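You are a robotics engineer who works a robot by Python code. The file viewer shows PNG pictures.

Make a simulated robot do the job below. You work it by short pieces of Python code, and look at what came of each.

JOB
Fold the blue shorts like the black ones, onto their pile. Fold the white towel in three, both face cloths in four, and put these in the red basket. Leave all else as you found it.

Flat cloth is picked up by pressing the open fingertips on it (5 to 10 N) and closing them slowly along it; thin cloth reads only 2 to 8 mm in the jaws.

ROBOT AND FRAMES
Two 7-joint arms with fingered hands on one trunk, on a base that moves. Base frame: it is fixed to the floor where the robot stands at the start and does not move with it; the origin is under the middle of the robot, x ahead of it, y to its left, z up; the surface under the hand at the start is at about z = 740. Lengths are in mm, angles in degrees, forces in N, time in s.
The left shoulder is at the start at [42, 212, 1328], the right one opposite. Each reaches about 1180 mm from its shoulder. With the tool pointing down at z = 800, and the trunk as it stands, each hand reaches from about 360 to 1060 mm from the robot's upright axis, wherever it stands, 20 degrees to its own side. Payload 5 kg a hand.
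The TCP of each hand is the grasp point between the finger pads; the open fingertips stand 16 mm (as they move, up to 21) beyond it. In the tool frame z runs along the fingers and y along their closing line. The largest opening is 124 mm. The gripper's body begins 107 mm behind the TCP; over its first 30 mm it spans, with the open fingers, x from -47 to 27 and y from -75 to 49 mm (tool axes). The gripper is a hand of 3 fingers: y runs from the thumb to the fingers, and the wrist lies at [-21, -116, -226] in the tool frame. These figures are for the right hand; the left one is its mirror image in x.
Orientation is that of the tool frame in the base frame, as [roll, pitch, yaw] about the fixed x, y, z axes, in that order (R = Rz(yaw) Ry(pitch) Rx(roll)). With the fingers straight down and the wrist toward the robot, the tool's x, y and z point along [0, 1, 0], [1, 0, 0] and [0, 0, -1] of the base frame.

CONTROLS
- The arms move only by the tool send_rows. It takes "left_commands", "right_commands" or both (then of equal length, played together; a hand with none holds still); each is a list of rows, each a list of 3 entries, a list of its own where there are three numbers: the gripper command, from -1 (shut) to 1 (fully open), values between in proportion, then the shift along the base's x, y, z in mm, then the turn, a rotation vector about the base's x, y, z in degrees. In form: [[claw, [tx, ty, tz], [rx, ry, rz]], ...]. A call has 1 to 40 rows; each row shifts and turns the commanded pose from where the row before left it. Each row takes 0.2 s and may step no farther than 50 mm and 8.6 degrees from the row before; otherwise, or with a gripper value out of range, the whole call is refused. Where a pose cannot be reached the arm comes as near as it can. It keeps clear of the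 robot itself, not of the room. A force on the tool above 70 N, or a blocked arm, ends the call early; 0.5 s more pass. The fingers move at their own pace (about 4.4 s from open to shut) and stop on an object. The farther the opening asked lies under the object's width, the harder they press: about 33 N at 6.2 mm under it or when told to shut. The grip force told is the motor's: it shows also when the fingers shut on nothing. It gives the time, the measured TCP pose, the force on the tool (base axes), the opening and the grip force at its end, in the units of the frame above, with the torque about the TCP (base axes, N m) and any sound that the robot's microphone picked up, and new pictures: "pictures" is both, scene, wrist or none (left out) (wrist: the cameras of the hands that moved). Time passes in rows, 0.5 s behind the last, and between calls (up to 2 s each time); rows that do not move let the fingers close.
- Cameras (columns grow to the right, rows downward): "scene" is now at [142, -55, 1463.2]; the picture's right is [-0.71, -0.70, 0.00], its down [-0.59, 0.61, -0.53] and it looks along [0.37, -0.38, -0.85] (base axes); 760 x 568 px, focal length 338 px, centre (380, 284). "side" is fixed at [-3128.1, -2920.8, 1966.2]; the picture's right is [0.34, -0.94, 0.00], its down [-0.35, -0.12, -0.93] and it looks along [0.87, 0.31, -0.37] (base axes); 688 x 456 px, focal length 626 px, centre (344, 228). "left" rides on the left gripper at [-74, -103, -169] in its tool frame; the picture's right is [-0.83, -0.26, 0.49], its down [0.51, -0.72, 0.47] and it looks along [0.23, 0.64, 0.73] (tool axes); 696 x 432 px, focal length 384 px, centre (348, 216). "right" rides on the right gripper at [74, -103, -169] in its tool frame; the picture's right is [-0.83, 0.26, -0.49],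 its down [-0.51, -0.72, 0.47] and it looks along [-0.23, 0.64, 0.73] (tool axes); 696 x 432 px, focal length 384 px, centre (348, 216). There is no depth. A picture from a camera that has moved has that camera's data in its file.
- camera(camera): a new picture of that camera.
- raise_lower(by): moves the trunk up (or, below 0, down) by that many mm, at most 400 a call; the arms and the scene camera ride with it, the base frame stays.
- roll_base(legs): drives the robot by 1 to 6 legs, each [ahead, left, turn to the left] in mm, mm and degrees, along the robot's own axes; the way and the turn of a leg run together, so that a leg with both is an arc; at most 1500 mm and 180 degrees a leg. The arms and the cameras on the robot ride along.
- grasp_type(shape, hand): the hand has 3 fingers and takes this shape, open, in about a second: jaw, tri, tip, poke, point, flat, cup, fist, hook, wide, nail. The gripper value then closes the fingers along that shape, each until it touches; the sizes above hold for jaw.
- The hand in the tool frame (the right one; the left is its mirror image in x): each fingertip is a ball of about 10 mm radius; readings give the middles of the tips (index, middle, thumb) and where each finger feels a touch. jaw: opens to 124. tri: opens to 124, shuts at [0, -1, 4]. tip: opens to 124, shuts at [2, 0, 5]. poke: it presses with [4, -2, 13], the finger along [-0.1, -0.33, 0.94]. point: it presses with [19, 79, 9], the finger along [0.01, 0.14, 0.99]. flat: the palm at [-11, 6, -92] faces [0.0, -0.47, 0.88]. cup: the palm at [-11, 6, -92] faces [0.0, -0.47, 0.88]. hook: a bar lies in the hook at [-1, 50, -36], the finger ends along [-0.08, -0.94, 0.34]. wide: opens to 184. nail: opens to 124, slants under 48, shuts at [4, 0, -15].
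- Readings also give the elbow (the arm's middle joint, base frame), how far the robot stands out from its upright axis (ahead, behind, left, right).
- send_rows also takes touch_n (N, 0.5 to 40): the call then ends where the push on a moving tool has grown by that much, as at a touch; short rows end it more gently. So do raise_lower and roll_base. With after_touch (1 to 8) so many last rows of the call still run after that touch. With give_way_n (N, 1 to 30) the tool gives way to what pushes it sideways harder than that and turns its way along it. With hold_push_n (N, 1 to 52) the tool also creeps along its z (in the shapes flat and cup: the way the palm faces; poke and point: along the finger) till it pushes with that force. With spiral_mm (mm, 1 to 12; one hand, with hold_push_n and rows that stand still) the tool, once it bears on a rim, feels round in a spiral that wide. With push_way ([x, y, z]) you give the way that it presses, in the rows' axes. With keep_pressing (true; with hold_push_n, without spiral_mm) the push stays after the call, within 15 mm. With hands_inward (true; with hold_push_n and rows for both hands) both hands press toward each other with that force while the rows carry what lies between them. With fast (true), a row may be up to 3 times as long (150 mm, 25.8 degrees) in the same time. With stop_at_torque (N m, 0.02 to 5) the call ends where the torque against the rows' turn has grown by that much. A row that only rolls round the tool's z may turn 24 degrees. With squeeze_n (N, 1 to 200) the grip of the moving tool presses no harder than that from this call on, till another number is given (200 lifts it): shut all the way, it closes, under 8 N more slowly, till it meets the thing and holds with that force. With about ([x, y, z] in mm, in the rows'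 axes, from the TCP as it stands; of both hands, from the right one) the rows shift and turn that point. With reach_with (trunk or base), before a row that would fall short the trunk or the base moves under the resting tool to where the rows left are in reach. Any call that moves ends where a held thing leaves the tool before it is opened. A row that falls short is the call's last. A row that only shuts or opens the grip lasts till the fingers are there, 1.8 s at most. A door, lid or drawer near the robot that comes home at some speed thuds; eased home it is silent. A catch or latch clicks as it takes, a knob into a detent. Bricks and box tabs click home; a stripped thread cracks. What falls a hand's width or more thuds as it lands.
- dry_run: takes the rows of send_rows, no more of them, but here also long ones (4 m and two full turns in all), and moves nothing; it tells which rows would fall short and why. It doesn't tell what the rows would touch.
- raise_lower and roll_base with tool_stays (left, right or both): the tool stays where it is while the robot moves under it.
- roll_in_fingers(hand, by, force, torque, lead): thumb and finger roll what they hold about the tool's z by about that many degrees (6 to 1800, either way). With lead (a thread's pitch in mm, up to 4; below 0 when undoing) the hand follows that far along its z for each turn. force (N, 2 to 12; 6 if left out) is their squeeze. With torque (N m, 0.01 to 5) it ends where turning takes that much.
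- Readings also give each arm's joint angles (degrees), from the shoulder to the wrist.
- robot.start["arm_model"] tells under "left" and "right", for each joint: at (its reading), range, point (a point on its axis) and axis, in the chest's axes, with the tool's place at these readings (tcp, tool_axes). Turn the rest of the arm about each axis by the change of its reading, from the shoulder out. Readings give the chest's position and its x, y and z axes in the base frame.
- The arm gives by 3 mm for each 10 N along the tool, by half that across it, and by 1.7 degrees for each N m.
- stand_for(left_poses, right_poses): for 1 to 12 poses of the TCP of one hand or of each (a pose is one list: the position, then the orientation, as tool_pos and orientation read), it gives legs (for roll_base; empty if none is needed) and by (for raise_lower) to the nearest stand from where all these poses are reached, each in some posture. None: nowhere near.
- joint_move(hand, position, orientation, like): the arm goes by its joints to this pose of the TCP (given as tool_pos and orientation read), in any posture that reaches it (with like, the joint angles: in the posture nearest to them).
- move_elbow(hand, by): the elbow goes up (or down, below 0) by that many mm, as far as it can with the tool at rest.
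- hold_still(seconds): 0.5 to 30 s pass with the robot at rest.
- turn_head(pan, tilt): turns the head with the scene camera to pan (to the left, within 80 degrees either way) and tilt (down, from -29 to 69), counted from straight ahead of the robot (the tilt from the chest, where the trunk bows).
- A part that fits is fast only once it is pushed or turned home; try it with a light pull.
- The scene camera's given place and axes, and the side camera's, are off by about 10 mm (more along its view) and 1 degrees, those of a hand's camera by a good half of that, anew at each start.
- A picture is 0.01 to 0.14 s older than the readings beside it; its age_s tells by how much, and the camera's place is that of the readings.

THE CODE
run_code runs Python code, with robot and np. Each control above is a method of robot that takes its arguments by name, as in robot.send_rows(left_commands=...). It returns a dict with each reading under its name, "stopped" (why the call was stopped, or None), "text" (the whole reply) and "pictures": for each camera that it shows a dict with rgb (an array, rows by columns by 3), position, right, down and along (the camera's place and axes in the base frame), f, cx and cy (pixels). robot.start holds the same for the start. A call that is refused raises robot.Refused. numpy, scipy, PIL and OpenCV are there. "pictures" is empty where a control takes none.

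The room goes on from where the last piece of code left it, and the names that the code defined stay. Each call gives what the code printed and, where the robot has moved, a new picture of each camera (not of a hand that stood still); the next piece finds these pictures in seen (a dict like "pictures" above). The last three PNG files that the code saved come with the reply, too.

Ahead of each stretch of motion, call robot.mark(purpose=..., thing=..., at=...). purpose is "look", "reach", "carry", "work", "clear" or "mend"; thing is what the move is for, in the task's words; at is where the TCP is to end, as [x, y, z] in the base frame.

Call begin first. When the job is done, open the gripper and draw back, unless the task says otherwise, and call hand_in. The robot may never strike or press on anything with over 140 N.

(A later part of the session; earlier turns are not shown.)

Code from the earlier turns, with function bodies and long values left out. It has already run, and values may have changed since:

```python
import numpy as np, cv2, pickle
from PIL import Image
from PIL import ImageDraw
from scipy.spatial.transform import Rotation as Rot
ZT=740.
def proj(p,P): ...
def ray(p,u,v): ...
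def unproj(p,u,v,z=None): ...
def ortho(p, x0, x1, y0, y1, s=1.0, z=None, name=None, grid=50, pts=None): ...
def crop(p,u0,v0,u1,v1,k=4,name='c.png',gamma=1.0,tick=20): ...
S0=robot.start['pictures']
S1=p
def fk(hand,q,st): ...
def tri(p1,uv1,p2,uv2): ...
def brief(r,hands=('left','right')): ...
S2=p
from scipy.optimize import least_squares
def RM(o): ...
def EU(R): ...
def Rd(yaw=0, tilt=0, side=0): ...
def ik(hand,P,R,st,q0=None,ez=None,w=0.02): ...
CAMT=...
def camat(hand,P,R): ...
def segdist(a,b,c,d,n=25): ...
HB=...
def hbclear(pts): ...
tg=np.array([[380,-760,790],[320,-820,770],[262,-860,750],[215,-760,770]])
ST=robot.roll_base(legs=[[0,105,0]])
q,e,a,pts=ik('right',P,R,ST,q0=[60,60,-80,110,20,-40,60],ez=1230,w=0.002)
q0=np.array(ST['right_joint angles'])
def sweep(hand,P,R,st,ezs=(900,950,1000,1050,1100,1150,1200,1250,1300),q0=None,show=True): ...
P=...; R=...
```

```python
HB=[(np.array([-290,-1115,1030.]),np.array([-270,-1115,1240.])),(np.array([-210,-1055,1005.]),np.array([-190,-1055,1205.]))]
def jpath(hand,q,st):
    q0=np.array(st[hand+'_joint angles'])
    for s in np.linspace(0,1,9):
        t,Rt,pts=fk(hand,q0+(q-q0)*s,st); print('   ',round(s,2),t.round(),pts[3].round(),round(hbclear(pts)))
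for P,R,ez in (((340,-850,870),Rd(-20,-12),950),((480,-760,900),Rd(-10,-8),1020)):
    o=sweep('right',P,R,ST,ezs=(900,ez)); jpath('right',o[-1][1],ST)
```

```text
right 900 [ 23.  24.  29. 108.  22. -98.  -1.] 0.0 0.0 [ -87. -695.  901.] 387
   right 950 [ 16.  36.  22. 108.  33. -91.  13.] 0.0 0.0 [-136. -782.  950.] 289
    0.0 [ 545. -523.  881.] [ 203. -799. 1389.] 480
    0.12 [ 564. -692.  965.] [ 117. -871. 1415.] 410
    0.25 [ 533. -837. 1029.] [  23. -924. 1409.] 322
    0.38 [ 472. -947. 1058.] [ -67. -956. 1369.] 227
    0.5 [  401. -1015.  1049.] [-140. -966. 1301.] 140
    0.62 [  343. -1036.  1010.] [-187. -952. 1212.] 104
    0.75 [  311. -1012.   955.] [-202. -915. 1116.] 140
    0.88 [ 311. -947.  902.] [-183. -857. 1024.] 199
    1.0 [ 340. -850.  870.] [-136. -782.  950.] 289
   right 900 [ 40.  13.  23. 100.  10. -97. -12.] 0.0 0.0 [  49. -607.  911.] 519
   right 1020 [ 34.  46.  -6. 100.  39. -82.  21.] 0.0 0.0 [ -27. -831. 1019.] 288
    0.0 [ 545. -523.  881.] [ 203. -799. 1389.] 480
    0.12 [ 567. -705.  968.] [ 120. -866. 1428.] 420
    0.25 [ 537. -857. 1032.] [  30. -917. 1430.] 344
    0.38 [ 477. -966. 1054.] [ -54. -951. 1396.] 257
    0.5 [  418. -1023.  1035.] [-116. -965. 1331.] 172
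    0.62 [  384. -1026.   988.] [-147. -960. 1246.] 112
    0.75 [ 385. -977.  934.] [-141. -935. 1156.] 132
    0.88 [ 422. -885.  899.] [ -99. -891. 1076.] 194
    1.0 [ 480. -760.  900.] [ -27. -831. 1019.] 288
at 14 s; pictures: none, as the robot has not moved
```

```python
for P,R,ez in (((540,-700,900),Rd(-10,-8),1020),((500,-700,900),Rd(-10,-8),1020),((540,-640,890),Rd(-10,-8),1030)):
    o=sweep('right',P,R,ST,ezs=(950,ez)); jpath('right',o[-1][1],ST)
```

```text
right 950 [ 42.  26.   2.  95.  21. -91.   9.] 0.0 0.0 [  54. -696.  950.] 449
   right 1020 [ 44.  42. -16.  95.  35. -83.  25.] 0.0 0.0 [  38. -799. 1019.] 354
    0.0 [ 545. -523.  881.] [ 203. -799. 1389.] 480
    0.12 [ 571. -725.  976.] [ 114. -869. 1432.] 416
    0.25 [ 534. -891. 1042.] [  18. -922. 1432.] 335
    0.38 [  467. -1005.  1057.] [ -68. -954. 1390.] 243
    0.5 [  408. -1056.  1023.] [-125. -966. 1315.] 156
    0.62 [  384. -1043.   961.] [-143. -955. 1222.] 112
    0.75 [ 406. -971.  902.] [-118. -922. 1129.] 155
    0.88 [ 465. -852.  875.] [ -53. -869. 1057.] 239
    1.0 [ 540. -700.  900.] [  38. -799. 1019.] 354
   right 950 [ 37.  30.   0. 101.  25. -91.  14.] 0.0 0.0 [  14. -729.  950.] 400
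   right 1020 [ 39.  45. -14. 101.  36. -83.  27.] 0.0 0.0 [   3. -819. 1020.] 316
    0.0 [ 545. -523.  881.] [ 203. -799. 1389.] 480
    0.12 [ 565. -712.  968.] [ 118. -867. 1430.] 418
    0.25 [ 529. -867. 1028.] [  25. -919. 1432.] 341
    0.38 [ 466. -973. 1045.] [ -59. -952. 1394.] 252
    0.5 [  409. -1022.  1017.] [-120. -965. 1325.] 165
    0.62 [  380. -1012.   964.] [-145. -958. 1237.] 112
    0.75 [ 392. -948.  911.] [-130. -930. 1145.] 141
    0.88 [ 438. -839.  884.] [ -78. -883. 1068.] 213
    1.0 [ 500. -700.  900.] [   3. -819. 1020.] 316
   right 950 [ 42.  26.  -6.  97.  21. -90.  17.] 0.0 0.0 [  52. -697.  950.] 447
   right 1030 [ 47.  43. -25.  97.  35. -82.  33.] 0.0 0.0 [  51. -800. 1029.] 362
    0.0 [ 545. -523.  881.] [ 203. -799. 1389.] 480
    0.12 [ 565. -727.  970.] [ 114. -869. 1433.] 417
    0.25 [ 524. -892. 1029.] [  17. -921. 1434.] 336
    0.38 [ 455. -999. 1036.] [ -68. -954. 1392.] 245
    0.5 [  399. -1041.   996.] [-124. -965. 1316.] 157
    0.62 [  380. -1015.   931.] [-139. -955. 1223.] 114
    0.75 [ 408. -930.  875.] [-111. -923. 1132.] 158
    0.88 [ 469. -799.  856.] [ -43. -870. 1062.] 245
    1.0 [ 540. -640.  890.] [  51. -800. 1029.] 362
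at 14 s; pictures: none, as the robot has not moved
```

```python
P=np.array([340,-850,880.]);R=Rd(-20,-12)
q=sweep('right',P,R,ST,ezs=(900,960))[-1][1]
robot.mark(purpose='reach',thing='blue shorts',at=P.tolist())
try:
    ST=robot.joint_move(hand='right',position=P.tolist(),orientation=EU(R).tolist(),like=q.tolist()); brief(ST)
except robot.Refused as e: print('refused',e)
```

```text
right 900 [  24.   23.   30.  109.   21. -100.   -2.] 0.0 0.0 [ -80. -693.  901.] 392
   right 960 [ 15.  38.  21. 109.  34. -91.  14.] 0.0 0.0 [-137. -794.  960.] 275
t 20.6 stopped: None | base [-199.2, -274.6, -0.1] chest [-175.6, -276.2, 1334.0]
  left pos [455.2, -316.5, 875.6] ori [-179.7, 0.0, 90.1] F [-0.1, -0.2, 0.0] gap 123.6 gf 0.0 elb [93.9, 30.0, 929.2] q [46.4, 14.5, -45.6, 109.2, 4.4, -93.5, 47.6]
  right pos [339.7, -850.1, 879.1] ori [-168.0, -0.2, 70.0] F [-0.2, 0.4, 0.2] gap 123.6 gf 0.1 elb [-139.0, -796.9, 961.0] q [15.1, 38.7, 20.7, 108.8, 34.8, -90.9, 14.7]
at 21 s; pictures: scene, right, side
```

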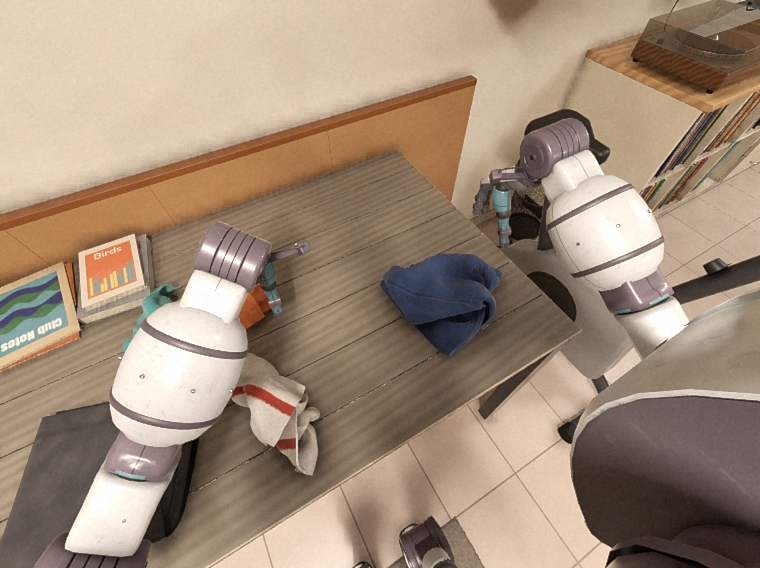

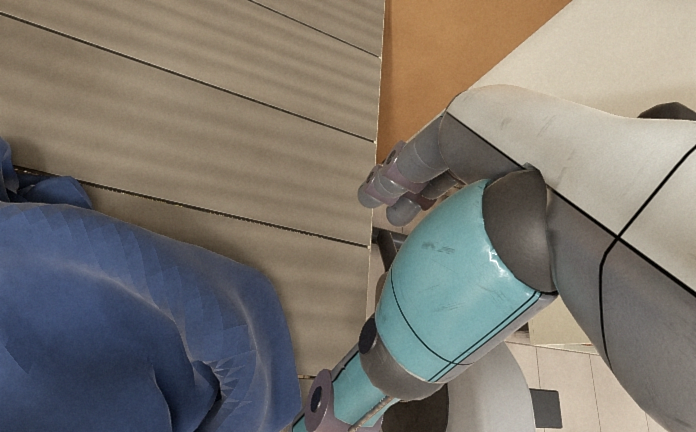

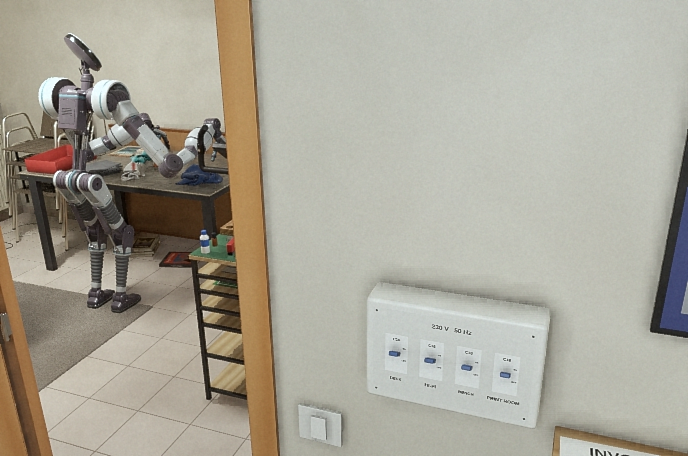

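```python
def avgpic(cam,n=4):
    ps=[robot.camera(camera=cam)['pictures'][cam] for _ in range(n)]
    p=dict(ps[-1]); p['rgb']=np.mean([q['rgb'].astype(float) for q in ps],0).round().astype('u1'); return p
def enh(p,lo=1,hi=99.5,box=None):
    q=dict(p); a=p['rgb'].astype(float)
    lab=cv2.cvtColor(p['rgb'],cv2.COLOR_RGB2LAB)
    lab[...,0]=cv2.createCLAHE(3.0,(6,6)).apply(lab[...,0])
    q['rgb']=cv2.cvtColor(lab,cv2.COLOR_LAB2RGB); return q
A3=avgpic('right');S3=avgpic('scene')
crop(enh(A3),0,120,340,432,4,'c1.png',gamma=0.8)
crop(enh(S3),370,240,515,365,9,'c2.png',gamma=0.8,tick=10)
crop(enh(S0['scene']),435,195,575,305,9,'c3.png',gamma=0.8,tick=10)
```

```text
at 21 s; pictures: c1.png, c2.png, c3.png
```

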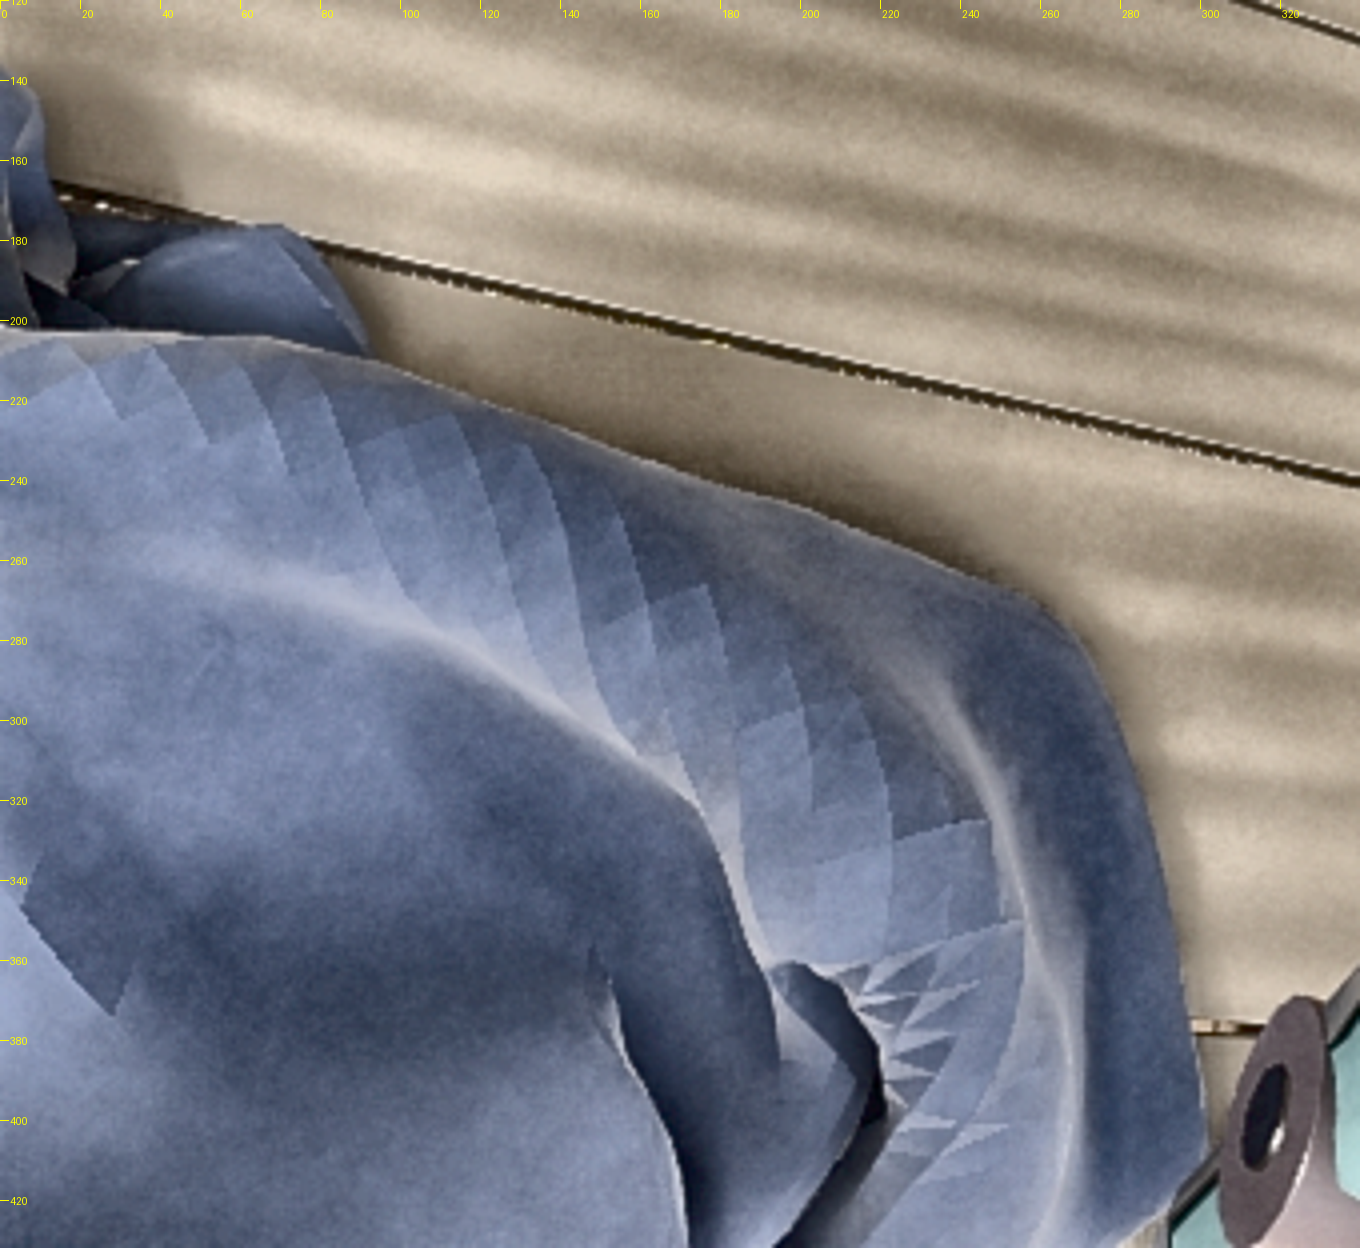

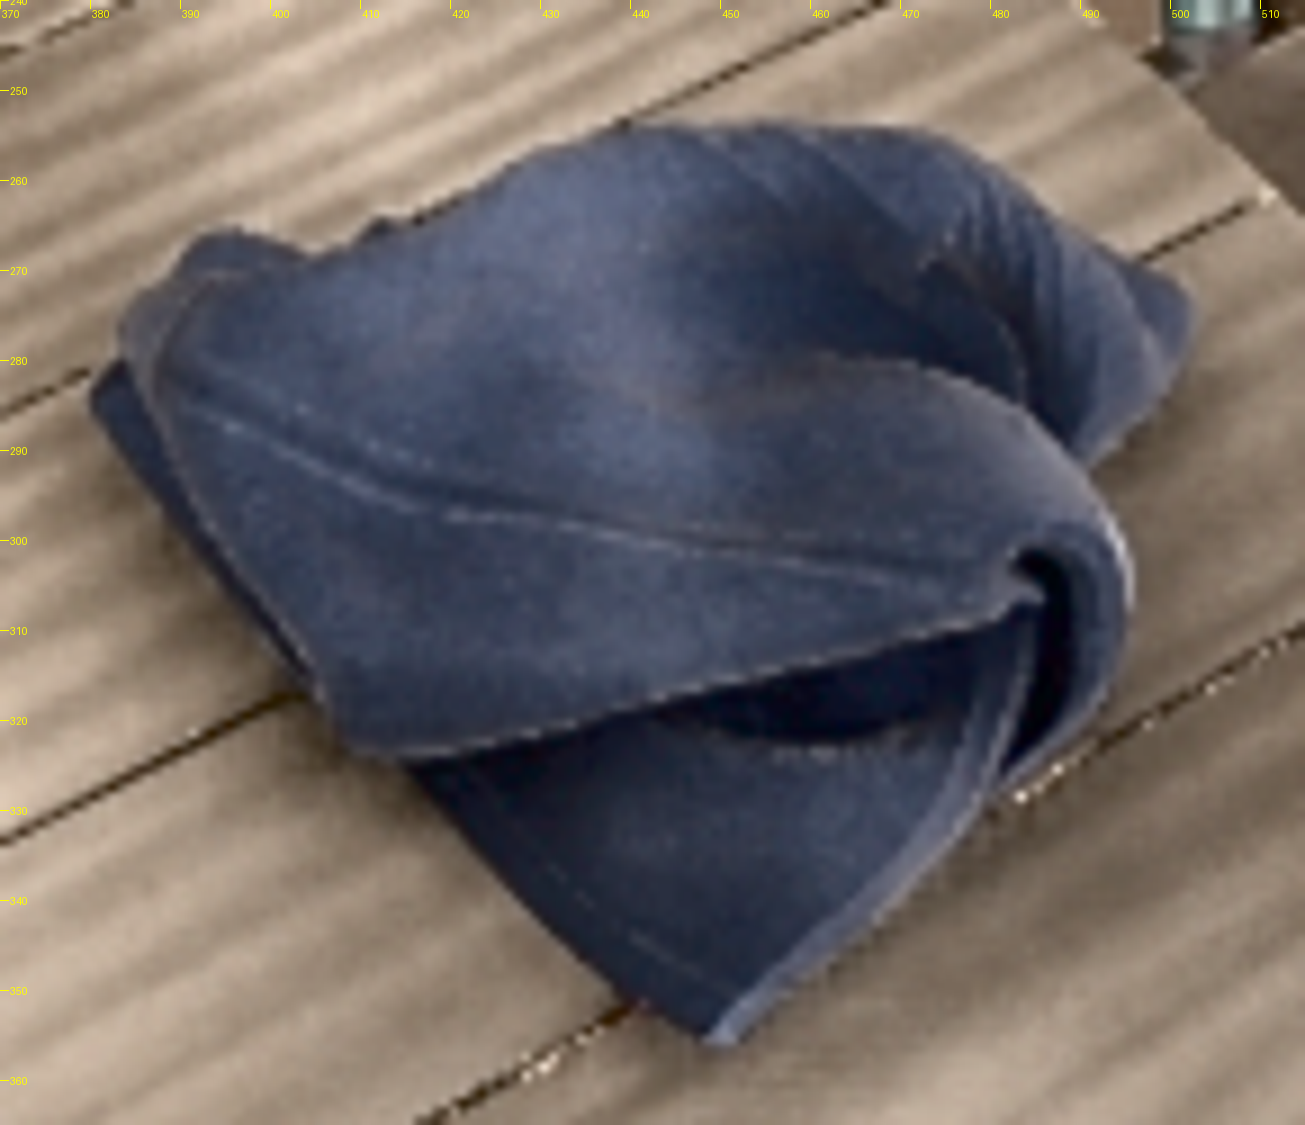

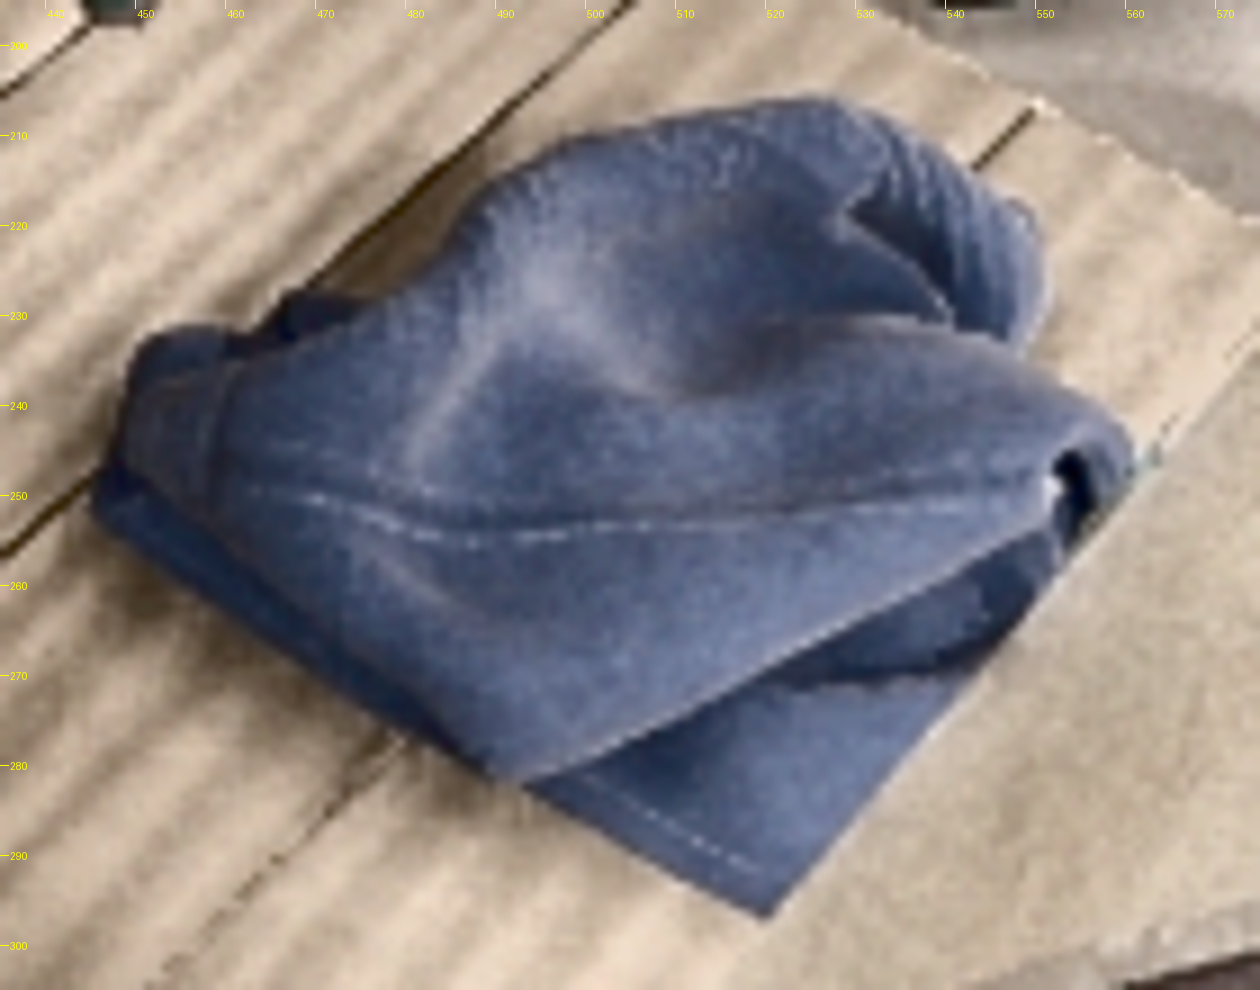

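```python
ST3=ST
def tips(st,h):
    R=RM(st[h+'_orientation']);return np.array(st[h+'_tool_pos'])+np.array(st[h+'_fingertips'])@R.T
def sheet(items,name,half=16,k=8,cols=5):
    n=len(items);rows=(n+cols-1)//cols;w=2*half*k
    I=Image.new('RGB',(cols*w,rows*w));d=ImageDraw.Draw(I)
    for i,(p,uv,lab) in enumerate(items):
        u0=int(round(uv[0]))-half;v0=int(round(uv[1]))-half
        c=Image.fromarray(p['rgb']).crop((u0,v0,u0+2*half,v0+2*half)).resize((w,w),Image.BICUBIC)
        ox,oy=(i%cols)*w,(i//cols)*w;I.paste(c,(ox,oy))
        x=ox+(uv[0]-u0)*k;y=oy+(uv[1]-v0)*k
        d.line([(x-6,y),(x+6,y)],fill=(255,0,255));d.line([(x,y-6),(x,y+6)],fill=(255,0,255))
        d.text((ox+3,oy+3),f'{lab} ({uv[0]:.1f},{uv[1]:.1f})',fill=(255,255,0))
    I.save(name)
st0=robot.start
items=[]
for nm,p,st in (('S0',S0['scene'],st0),('S1',S1,st0),('S3',S3,ST3)):
    for h in ('left','right'):
        T=tips(st,h);uv=proj(p,T)[0]
        for j in (0,2):
            if 0<uv[j,0]<760 and 0<uv[j,1]<568: items.append((p,uv[j],f'{nm} {h} {j}'))
for nm,p,st,h in (('A3',A3,ST3,'right'),('L0',S0['left'],st0,'left')):
    uv=proj(p,tips(st,h))[0]
    for j in (0,1): items.append((p,uv[j],f'{nm} {j}'))
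sheet(items,'c1.png',half=20,k=7)
items=[(S2,(551,352.5),'S2 nr'),(S3,(581,331),'S3 nr'),(S0['scene'],(401,122),'S0 fr'),(S3,(399,150),'S3 fr'),(S0['scene'],(550,206.5),'S0 g2'),(S2,(482,277.5),'S2 g2'),(S3,(511,262),'S3 g2'),
(S0['scene'],(514.5,186.5),'S0 g3'),(S2,(454,247),'S2 g3'),(A3,(367,245),'A3 g3'),(A3,(375,141),'A3 g4'),(S0['scene'],(481,168),'S0 g4'),(S2,(430,221),'S2 g4'),(S3,(458,211),'S3 g4'),
(S0['scene'],(467.5,439),'S0 tw'),(S1,(529,553),'S1 tw'),(S2,(258,509),'S2 tw'),(S0['scene'],(360.5,290),'S0 or'),(S1,(581,346),'S1 or'),(S0['scene'],(361,536),'S0 bk'),(S1,(388,481),'S1 bk'),
(S0['scene'],(520,297),'S0 bl'),(S2,(413,379),'S2 bl'),(S3,(449.5,356),'S3 bl')]
sheet(items,'c2.png',half=12,k=10,cols=6)
```

```text
at 21 s; pictures: c1.png, c2.png
```

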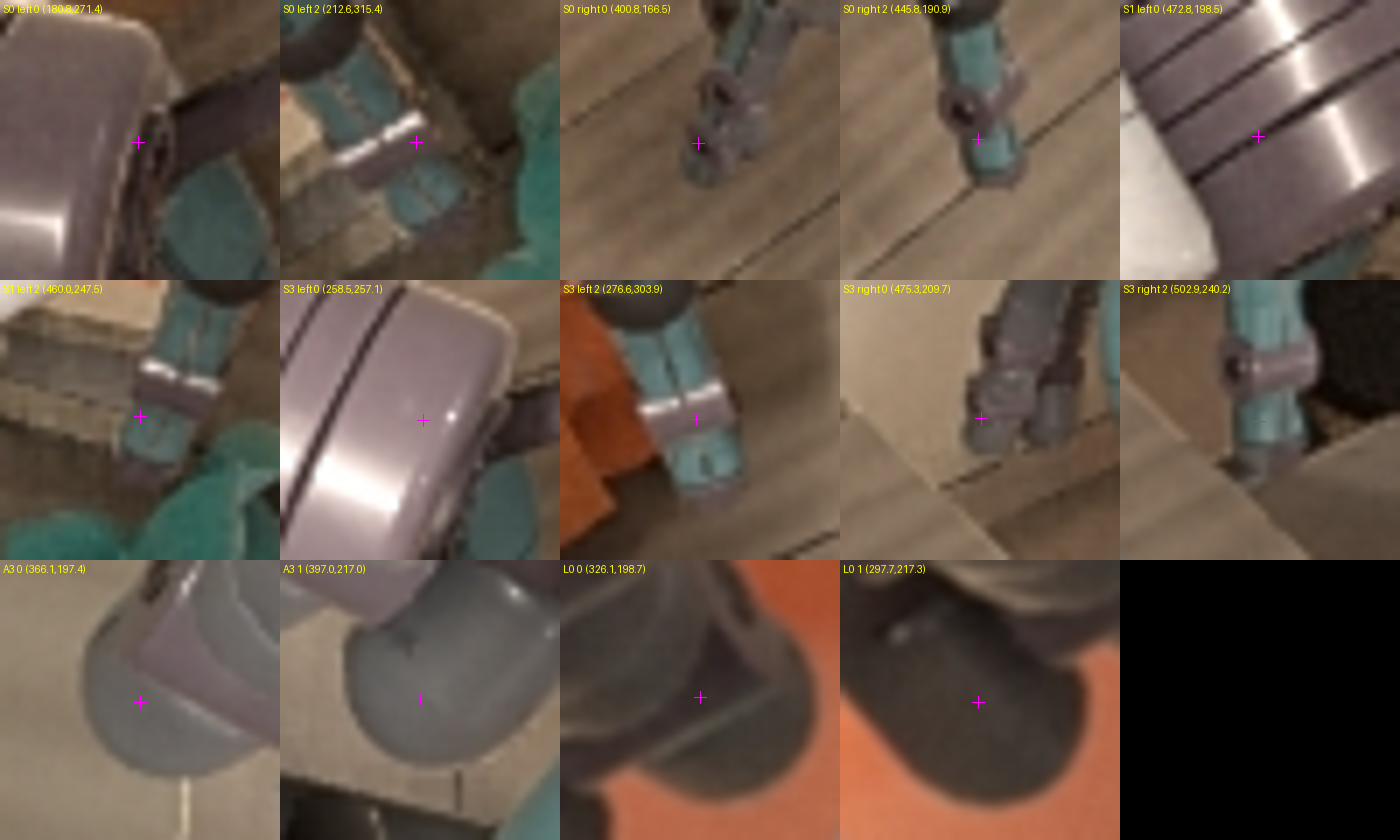

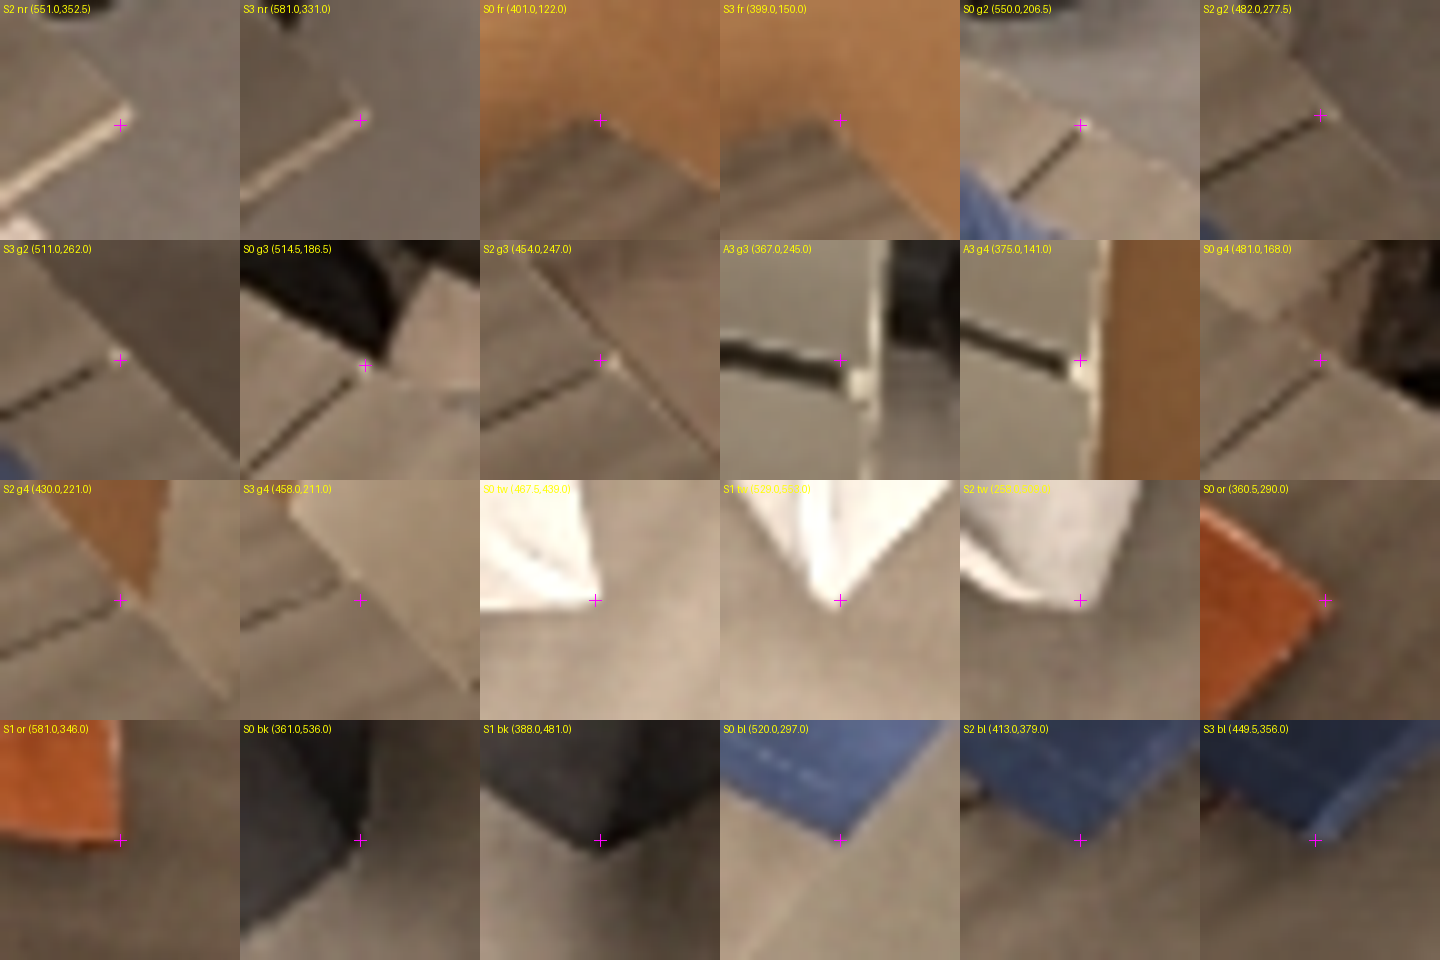

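```python
from scipy.ndimage import map_coordinates, gaussian_filter
CAL={'scene':np.zeros(6),'left':np.zeros(6),'right':np.zeros(6)}
def cal(p,cam,c=None):
    c=CAL[cam] if c is None else c
    p=p.get('raw',p)
    B=np.stack([p['right'],p['down'],p['along']],1)
    B2=B@Rot.from_rotvec(np.radians(c[:3])).as_matrix()
    q=dict(p);q['position']=p['position']+B@c[3:];q['right'],q['down'],q['along']=B2[:,0],B2[:,1],B2[:,2];q['raw']=p
    return q
def find_lines(p,xs,yr=(-900,560),w=16,z=None):
    z=ZT if z is None else z
    g=gaussian_filter(p['rgb'].astype(float).mean(2),0.6); hsv=cv2.cvtColor(p['rgb'],cv2.COLOR_RGB2HSV)
    out=[]
    for k,x in enumerate(xs):
        cand=[]
        for y in np.arange(yr[0],yr[1],12):
            dx=np.arange(-w-8,w+8.1,0.5)
            uv,zz=proj(p,np.stack([x+dx,np.full_like(dx,y),np.full_like(dx,z)],1))
            if zz.min()<50 or uv.min()<2 or uv[:,0].max()>g.shape[1]-2 or uv[:,1].max()>g.shape[0]-2: continue
            s=map_coordinates(g,[uv[:,1]-.5,uv[:,0]-.5],order=1)
            H=hsv[uv[:,1].astype(int),uv[:,0].astype(int)]
            if not(8<np.median(H[:,0])<24 and 35<np.median(H[:,1])<105): continue
            i=16+np.argmin(s[16:-16]); m=np.median(s)
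            rest=np.r_[s[:i-10],s[i+11:]]
            if s[i]<0.8*m and rest.min()>0.8*m and rest.max()<1.2*m: cand.append((y,dx[i],uv[i]))
        if len(cand)>4:
            Y=np.array([c[0] for c in cand]);D=np.array([c[1] for c in cand]);ok=np.abs(D-np.median(D))<8
            for _ in range(3):
                if ok.sum()<4: break
                f=np.polyfit(Y[ok],D[ok],1);ok=np.abs(np.polyval(f,Y)-D)<2
            out+=[(k,c[2]) for c,o in zip(cand,ok) if o]
    return out
XS=np.array([173,295,417,538,660,782.])
views={'S0':(S0['scene'],'scene'),'S1':(S1,'scene'),'S2':(S2,'scene'),'S3':(S3,'scene'),'A3':(A3,'right'),'R0':(S0['right'],'right'),'L0':(S0['left'],'left')}
LN={n:find_lines(p,XS) for n,(p,c) in views.items()}
print({n:len(v) for n,v in LN.items()})
PT={'nr':[('S2',551.5,351.3),('S3',581,330.8)],'fr':[('S0',400,121.8),('S3',396.8,150)],
'g2':[('S0',550.3,206.6),('S2',482.7,277.2),('S3',510.7,261.6)],'g3':[('S0',514.3,186.6),('S2',454.8,247.2),('A3',369,247.3)],
'g4':[('A3',375,142.2),('S0',481.8,168.3),('S2',431.2,220.6),('S3',457,209.2)],
'tw':[('S0',468,439.5),('S1',528.3,553.8)],'or':[('S0',361.3,290.6),('S1',581,346.3)],'bk':[('S0',360.5,537.5),('S1',387.7,482.5)],'bl':[('S2',413,379.3),('S3',450,356.6)]}
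PZ={'nr':(0,1),'fr':(0,1),'g2':(0,1),'g3':(0,1),'g4':(0,1),'tw':(10,8),'or':(5,8),'bk':(25,10),'bl':(6,3)}
KN=[('S0',tips(st0,'left')[2],(215.3,324.3),4),('S1',tips(st0,'left')[2],(461.7,252.3),4),('S3',tips(ST3,'left')[2],(278,311),4),
('S0',tips(st0,'right')[2],(447.8,194),3),('S0',tips(st0,'right')[0],(401.7,169.8),2),('S3',tips(ST3,'right')[0],(476.7,211),2),('S3',tips(ST3,'right')[2],(503.6,244.8),3),
('A3',tips(ST3,'right')[0],(372,194),3),('A3',tips(ST3,'right')[1],(399.5,213.5),3),('L0',tips(st0,'left')[0],(329,199),3),('L0',tips(st0,'left')[1],(299.5,218.5),3)]
ZPRI=(740,6)
def bundle():
    names=list(PT);vn=list(views)
    x0=np.r_[CAL['scene'],CAL['left'],CAL['right'],ZT,XS[0],122,0]
    for n in names:
        v,u1,v1=PT[n][0];x0=np.r_[x0,unproj(views[v][0],u1,v1)]
    x0=np.r_[x0,np.zeros(3*len(vn))]
    def f(x,rep=False):
        C={'scene':x[:6],'left':x[6:12],'right':x[12:18]};z,xa,dxk,sl=x[18:22]
        off=x[22+3*len(names):].reshape(-1,3)
        V={}
        for i,(n,(p,c)) in enumerate(views.items()):
            V[n]=cal(p,c,C[c]);V[n]['position']=V[n]['position']+off[i]
        e=[x[:3]/1.0,x[3:6]/10,x[6:9]/.6,x[9:12]/5,x[12:15]/.6,x[15:18]/5,[(z-ZPRI[0])/ZPRI[1],sl/0.003]]
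        e+=[off[i]/(0.7 if views[n][1]=='scene' else 2.5) for i,n in enumerate(vn)]
        for n,L in LN.items():
            if not L: continue
            p=V[n];uv=np.array([l[1] for l in L]);k=np.array([l[0] for l in L])
            r=p['along']+np.outer((uv[:,0]-p['cx'])/p['f'],p['right'])+np.outer((uv[:,1]-p['cy'])/p['f'],p['down'])
            Q=p['position']+r*((z-p['position'][2])/r[:,2])[:,None]
            d=Q[:,0]-(xa+dxk*k+sl*Q[:,1]);e.append(d/3)
            if rep: print(n,'line rms',d.std().round(2),d.mean().round(2))
        for i,n in enumerate(names):
            Q=x[22+3*i:25+3*i];e.append([(Q[2]-z-PZ[n][0])/PZ[n][1]])
            for v,u1,v1 in PT[n]:
                d=proj(V[v],Q)[0]-(u1,v1);e.append(d/0.6)
                if rep and np.abs(d).max()>0.9: print(n,v,d.round(1))
            if rep: print(n,Q.round())
        for v,Q,uv,s in KN:
            d=proj(V[v],Q)[0]-uv;e.append(d/s)
            if rep: print('kn',v,d.round(1))
        return np.concatenate([np.ravel(a) for a in e])
    s=least_squares(f,x0,loss='soft_l1',f_scale=2);f(s.x,True);x=s.x
    print(x[:18].reshape(3,6).round(2),x[18:22].round(3),x[22+3*len(names):].reshape(-1,3).round(1))
    return x
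x=bundle()
```

```text
{'S0': 64, 'S1': 145, 'S2': 62, 'S3': 73, 'A3': 41, 'R0': 50, 'L0': 19}
S0 line rms 0.49 0.11
S1 line rms 0.65 0.0
S2 line rms 0.63 -0.15
S3 line rms 0.59 0.02
A3 line rms 0.29 -0.03
R0 line rms 0.34 0.05
L0 line rms 0.21 -0.08
nr [  48. -920.  738.]
fr [ 902. -940.  738.]
g2 [ 293. -926.  738.]
g3 [ 415. -929.  738.]
g4 [ 538. -931.  738.]
tw [  97. -240.  750.]
or [ 490. -337.  743.]
bk [139.   9. 760.]
bl [ 155. -608.  744.]
kn S0 [-1.3 -1.8]
kn S1 [ 0.8 -1.9]
kn S3 [ 0.4 -1. ]
kn S0 [-1.1 -0.7]
kn S0 [-0.8 -0.4]
kn S3 [-0.2  0.9]
kn S3 [ 1.4 -2.4]
kn A3 [-1.9  1.4]
kn A3 [1.5 2. ]
kn L0 [-0.2  1. ]
kn L0 [0.7 0.1]
[[ 0.22  0.01  0.8  -4.78 -6.37  4.98]
 [ 0.17 -0.14 -0.18 -0.89 -0.18  0.68]
 [ 0.22 -0.06 -0.59 -2.3   3.    0.67]] [7.37717e+02 1.89869e+02 1.22666e+02 2.20000e-02] [[-0.2 -0.1 -0.1]
 [-0.2  0.1 -0.1]
 [ 0.2  0.1  0. ]
 [ 0.1 -0.2  0.2]
 [ 1.  -0.3 -0.5]
 [-1.7  0.  -0.5]
 [ 0.2  0.2  0. ]]
at 21 s; pictures: none, as the robot has not moved
```

```python
CAL={'scene':x[:6].copy(),'left':x[6:12].copy(),'right':x[12:18].copy()}; ZT=738.
def triN(obs):
    A=np.zeros((3,3));b=np.zeros(3)
    for p,uv in obs:
        d=ray(p,*uv);M=np.eye(3)-np.outer(d,d);A+=M;b+=M@p['position']
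    Q=np.linalg.solve(A,b)
    return Q.round(1),[ (proj(p,Q)[0]-uv).round(1).tolist() for p,uv in obs]
c0,c1,c2,c3=[cal(p,'scene') for p in (S0['scene'],S1,S2,S3)];a3=cal(A3,'right')
print('seam top',triN([(c0,(458,247)),(c2,(353,303)),(c3,(388,283))]))
print('seam bend',triN([(c0,(483,255)),(c2,(380,316)),(c3,(416,297))]))
print('crotch',triN([(c0,(552,249)),(c2,(449,325)),(c3,(484,305))]))
print('corner',triN([(c0,(492,282)),(c2,(374,345)),(c3,(411,324))]))
print('hem corner',triN([(c0,(445,251)),(c2,(345,301.5)),(c3,(380,284.5))]))
print('far bump',triN([(c0,(455,231)),(c2,(362,282)),(c3,(395,266))]))
print('far bit',triN([(c0,(468,227)),(c2,(380,280)),(c3,(412,264)),(a3,(68,176))]))
print('dimple',triN([(c0,(529,219)),(c2,(442,287)),(c3,(474,269)),(a3,(195,361))]))
ortho(c3,100,520,-930,-500,2.5,z=775,name='o.png')
```

```text
seam top (array([ 381.2, -581.5,  779. ]), [[0.5, 1.8], [-0.5, -2.0], [0.4, 0.1]])
seam bend (array([ 327.8, -628.5,  750. ]), [[0.6, 1.4], [0.6, -1.2], [-0.9, -0.4]])
crotch (array([ 207.1, -738.7,  784.7]), [[0.1, 0.1], [0.3, -0.0], [-0.4, -0.0]])
corner (array([ 266.4, -574.3,  752.5]), [[0.1, 0.1], [0.1, -0.3], [-0.1, 0.2]])
hem corner (array([ 410.8, -573.6,  745.9]), [[0.3, 1.2], [0.2, -0.6], [-0.3, -0.7]])
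far bump (array([ 427.3, -631.7,  767. ]), [[0.0, 0.6], [-0.3, -0.2], [0.3, -0.5]])
far bit (array([ 414.8, -677.5,  757.4]), [[0.1, 0.1], [-0.3, -0.0], [0.1, -0.0], [0.5, -0.1]])
dimple (array([ 299.4, -784. ,  790.4]), [[0.8, 0.2], [-0.7, -0.4], [-0.4, 0.3], [2.4, -0.3]])
at 21 s; pictures: o.png
```

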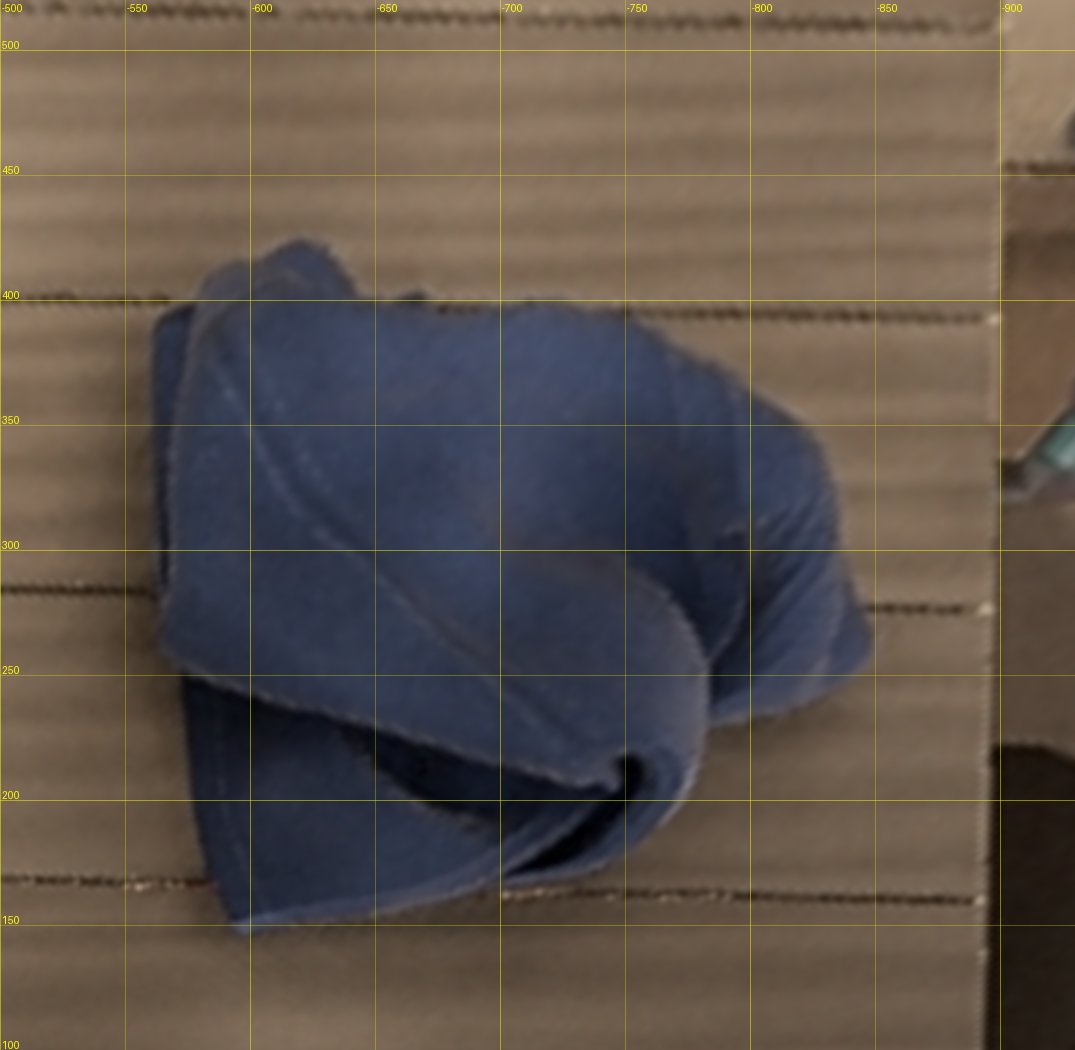

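```python
from scipy.interpolate import CubicSpline, PchipInterpolator
from scipy.spatial.transform import RotationSpline, Slerp
GRIP={'left':1.0,'right':1.0}
def G(mm): return float(np.clip(mm/62-1,-1,1))
def pose(h,st=None):
    st=st or ST; return np.array(st[h+'_tool_pos'],float),RM(st[h+'_orientation'])
def ease(t):
    # trapezoid speed, ramps over the first and last quarter
    a=0.25;v=1/(1-a)
    return np.where(t<a,v*t*t/(2*a),np.where(t>1-a,1-v*(1-t)**2/(2*a),v*(t-a/2)))
def curve(h,wps,knots=None,start=None):
    P0,Rr=start or pose(h);Ps=[P0];Rs=[Rr]
    for w in wps:
        Ps.append(np.array(w[0],float) if w[0] is not None else Ps[-1]);Rs.append(w[1] if len(w)>1 and w[1] is not None else Rs[-1])
    Ps=np.array(Ps);RR=Rot.from_matrix(np.array(Rs))
    if knots is None:
        d=np.maximum(np.linalg.norm(np.diff(Ps,axis=0),axis=1),np.degrees((RR[1:]*RR[:-1].inv()).magnitude())*5.8)+1e-3
        knots=np.r_[0,np.cumsum(d)]/d.sum()
    fp=PchipInterpolator(knots,Ps);fr=Slerp(knots,RR)
    return lambda s:(fp(np.clip(s,0,1)),fr(np.clip(s,0,1))),knots
def plan(L=None,Rt=None,gl=None,gr=None,v=42,w=7.8,knots=None,nmin=2,tail=0,eased=True):
    cs={}
    for h,wp in (('left',L),('right',Rt)):
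        if wp is not None: cs[h]=curve(h,wp,knots)[0]
    for n in range(nmin,200):
        t=np.linspace(0,1,n+1);s=ease(t) if eased else t;ok=True;out={}
        for h,c in cs.items():
            P,R=c(s);dP=np.diff(P,axis=0);dR=(R[1:]*R[:-1].inv()).as_rotvec(degrees=True)
            if np.linalg.norm(dP,axis=1).max()>v or np.linalg.norm(dR,axis=1).max()>w: ok=False;break
            g={'left':gl,'right':gr}[h]
            gs=[GRIP[h] if g is None else (g(si) if callable(g) else g) for si in s[1:]]
            out[h+'_commands']=[[float(gg),a.round(3).tolist(),b.round(4).tolist()] for gg,a,b in zip(gs,dP,dR)]
            out[h+'_commands']+=[[float(gs[-1]),[0,0,0],[0,0,0]]]*tail
        if ok: return out
def dry(cmd):
    n=len(next(iter(cmd.values())))
    if n>40:
        k=(n+39)//40;c2={}
        for a,rows in cmd.items():
            c2[a]=[]
            for i in range(0,n,k):
                ch=rows[i:i+k];R=Rot.identity()
                for r_ in ch:R=Rot.from_rotvec(r_[2],degrees=True)*R
                c2[a].append([ch[-1][0],np.sum([r_[1] for r_ in ch],0).tolist(),R.as_rotvec(degrees=True).tolist()])
        cmd=c2
    t=robot.dry_run(**cmd)['text'];print(n,'rows:',' | '.join(l for l in t.split('\n') if 'fingertips at' not in l));return 'every row is in reach' in t
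def send(cmd,quiet=False,**kw):
    global ST
    n=len(next(iter(cmd.values())))
    for i in range(0,n,40):
        c={a:r_[i:i+40] for a,r_ in cmd.items()}
        ST=robot.send_rows(**c,**kw)
        for a in c: GRIP[a.split('_')[0]]=c[a][-1][0]
        if ST['stopped']: break
    if not quiet or ST['stopped']: brief(ST,[a.split('_')[0] for a in cmd])
    return ST
def simq(cmd,every=4):
    # rough prediction of the posture along the rows
    for a,rows in cmd.items():
        h=a.split('_')[0];P,R=pose(h);q=np.array(ST[h+'_joint angles'])
        for i,r_ in enumerate(rows):
            P=P+r_[1];R=Rot.from_rotvec(r_[2],degrees=True).as_matrix()@R
            q,e,an,pts=ik(h,P,R,ST,q0=q,w=0.05)
            if i%every==every-1 or i==len(rows)-1: print('  ',h,i,P.round(),q.round(),round(e,1),'elb',pts[3].round(),round(hbclear(pts)))
def pic(cam,n=3): return cal(avgpic(cam,n),cam)
cmd=plan(L=[((480,-390,900),Rd(-75))],Rt=[((365,-740,915),Rd(12,-5)),((385,-600,865),Rd(40))],gr=G(80))
dry(cmd);simq(cmd)
```

```text
13 rows: every row is in reach
   left 3 [ 461. -334.  882.] [ 49.  17. -46. 108.  16. -85.  34.] 0.0 elb [110.  51. 946.] 955
   left 7 [ 471. -365.  892.] [ 56.  19. -48. 102.  39. -75.   5.] 0.0 elb [148.  65. 981.] 998
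   left 11 [ 480. -389.  900.] [ 61.  17. -50.  93.  58. -74. -22.] 0.0 elb [ 184.   48. 1009.] 999
   left 12 [ 480. -390.  900.] [ 62.  17. -50.  92.  59. -74. -23.] 0.0 elb [ 186.   47. 1011.] 999
   right 3 [ 352. -806.  906.] [ 16.  40.  19. 113.  41. -89.   6.] 0.0 elb [-135. -804.  967.] 265
   right 7 [ 370. -709.  911.] [ 18.  40.  12. 116.  50. -85.  -9.] 0.0 elb [-121. -798.  964.] 275
   right 11 [ 384. -605.  868.] [ 20.  36.   2. 114.  55. -80. -24.] 0.0 elb [-102. -771.  944.] 310
   right 12 [ 385. -600.  865.] [ 21.  36.   1. 114.  55. -79. -24.] 0.0 elb [-101. -769.  943.] 313
at 21 s; pictures: scene, side
```

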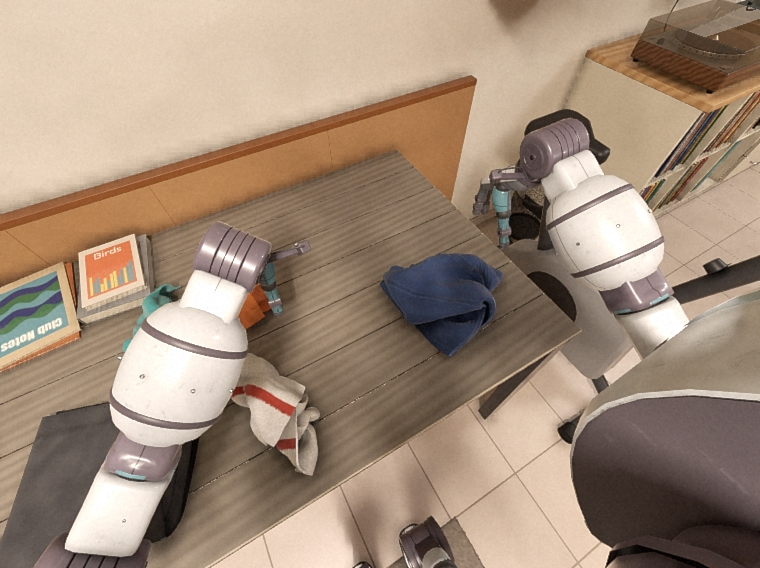

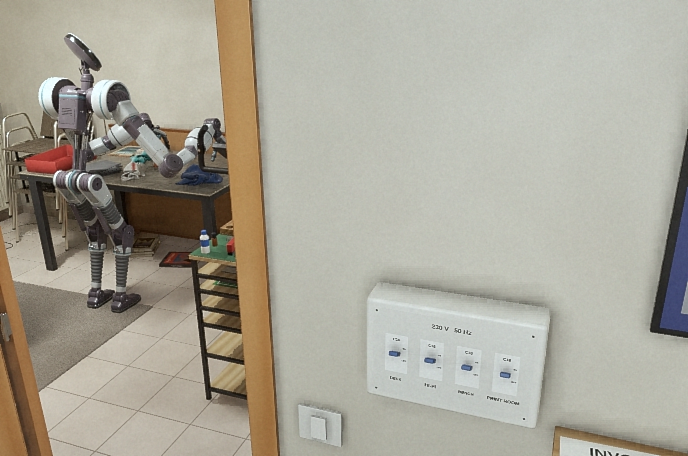

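```python
robot.mark(purpose='reach',thing='blue shorts',at=[385,-600,865])
send(cmd)
A4=pic('right');L4=pic('left')
crop(enh(L4),330,60,696,432,3,'c1.png',gamma=0.8)
crop(enh(A4),60,150,420,432,3,'c2.png',gamma=0.8)
```

```text
t 23.6 stopped: None | base [-199.2, -274.6, -0.1] chest [-175.6, -276.0, 1334.1]
  left pos [480.3, -389.5, 900.9] ori [-180.0, -0.3, 15.3] F [0.0, -0.2, 0.1] gap 123.6 gf 0.1 elb [187.9, 51.0, 1014.0] q [62.2, 17.3, -50.8, 92.4, 59.2, -73.5, -22.3]
  right pos [385.7, -600.0, 865.6] ori [-179.9, 0.0, 129.9] F [-0.2, -0.1, 0.3] gap 78.1 gf 0.1 elb [-100.0, -771.0, 945.1] q [20.7, 36.3, 0.9, 114.0, 55.1, -79.1, -23.9]
  > left joints allow a turn about the tool's z of: [160.0, -140.0]
  > right joints allow a turn about the tool's z of: [170.0, -180.0]
at 24 s; pictures: scene, right, left, side, c1.png, c2.png
```

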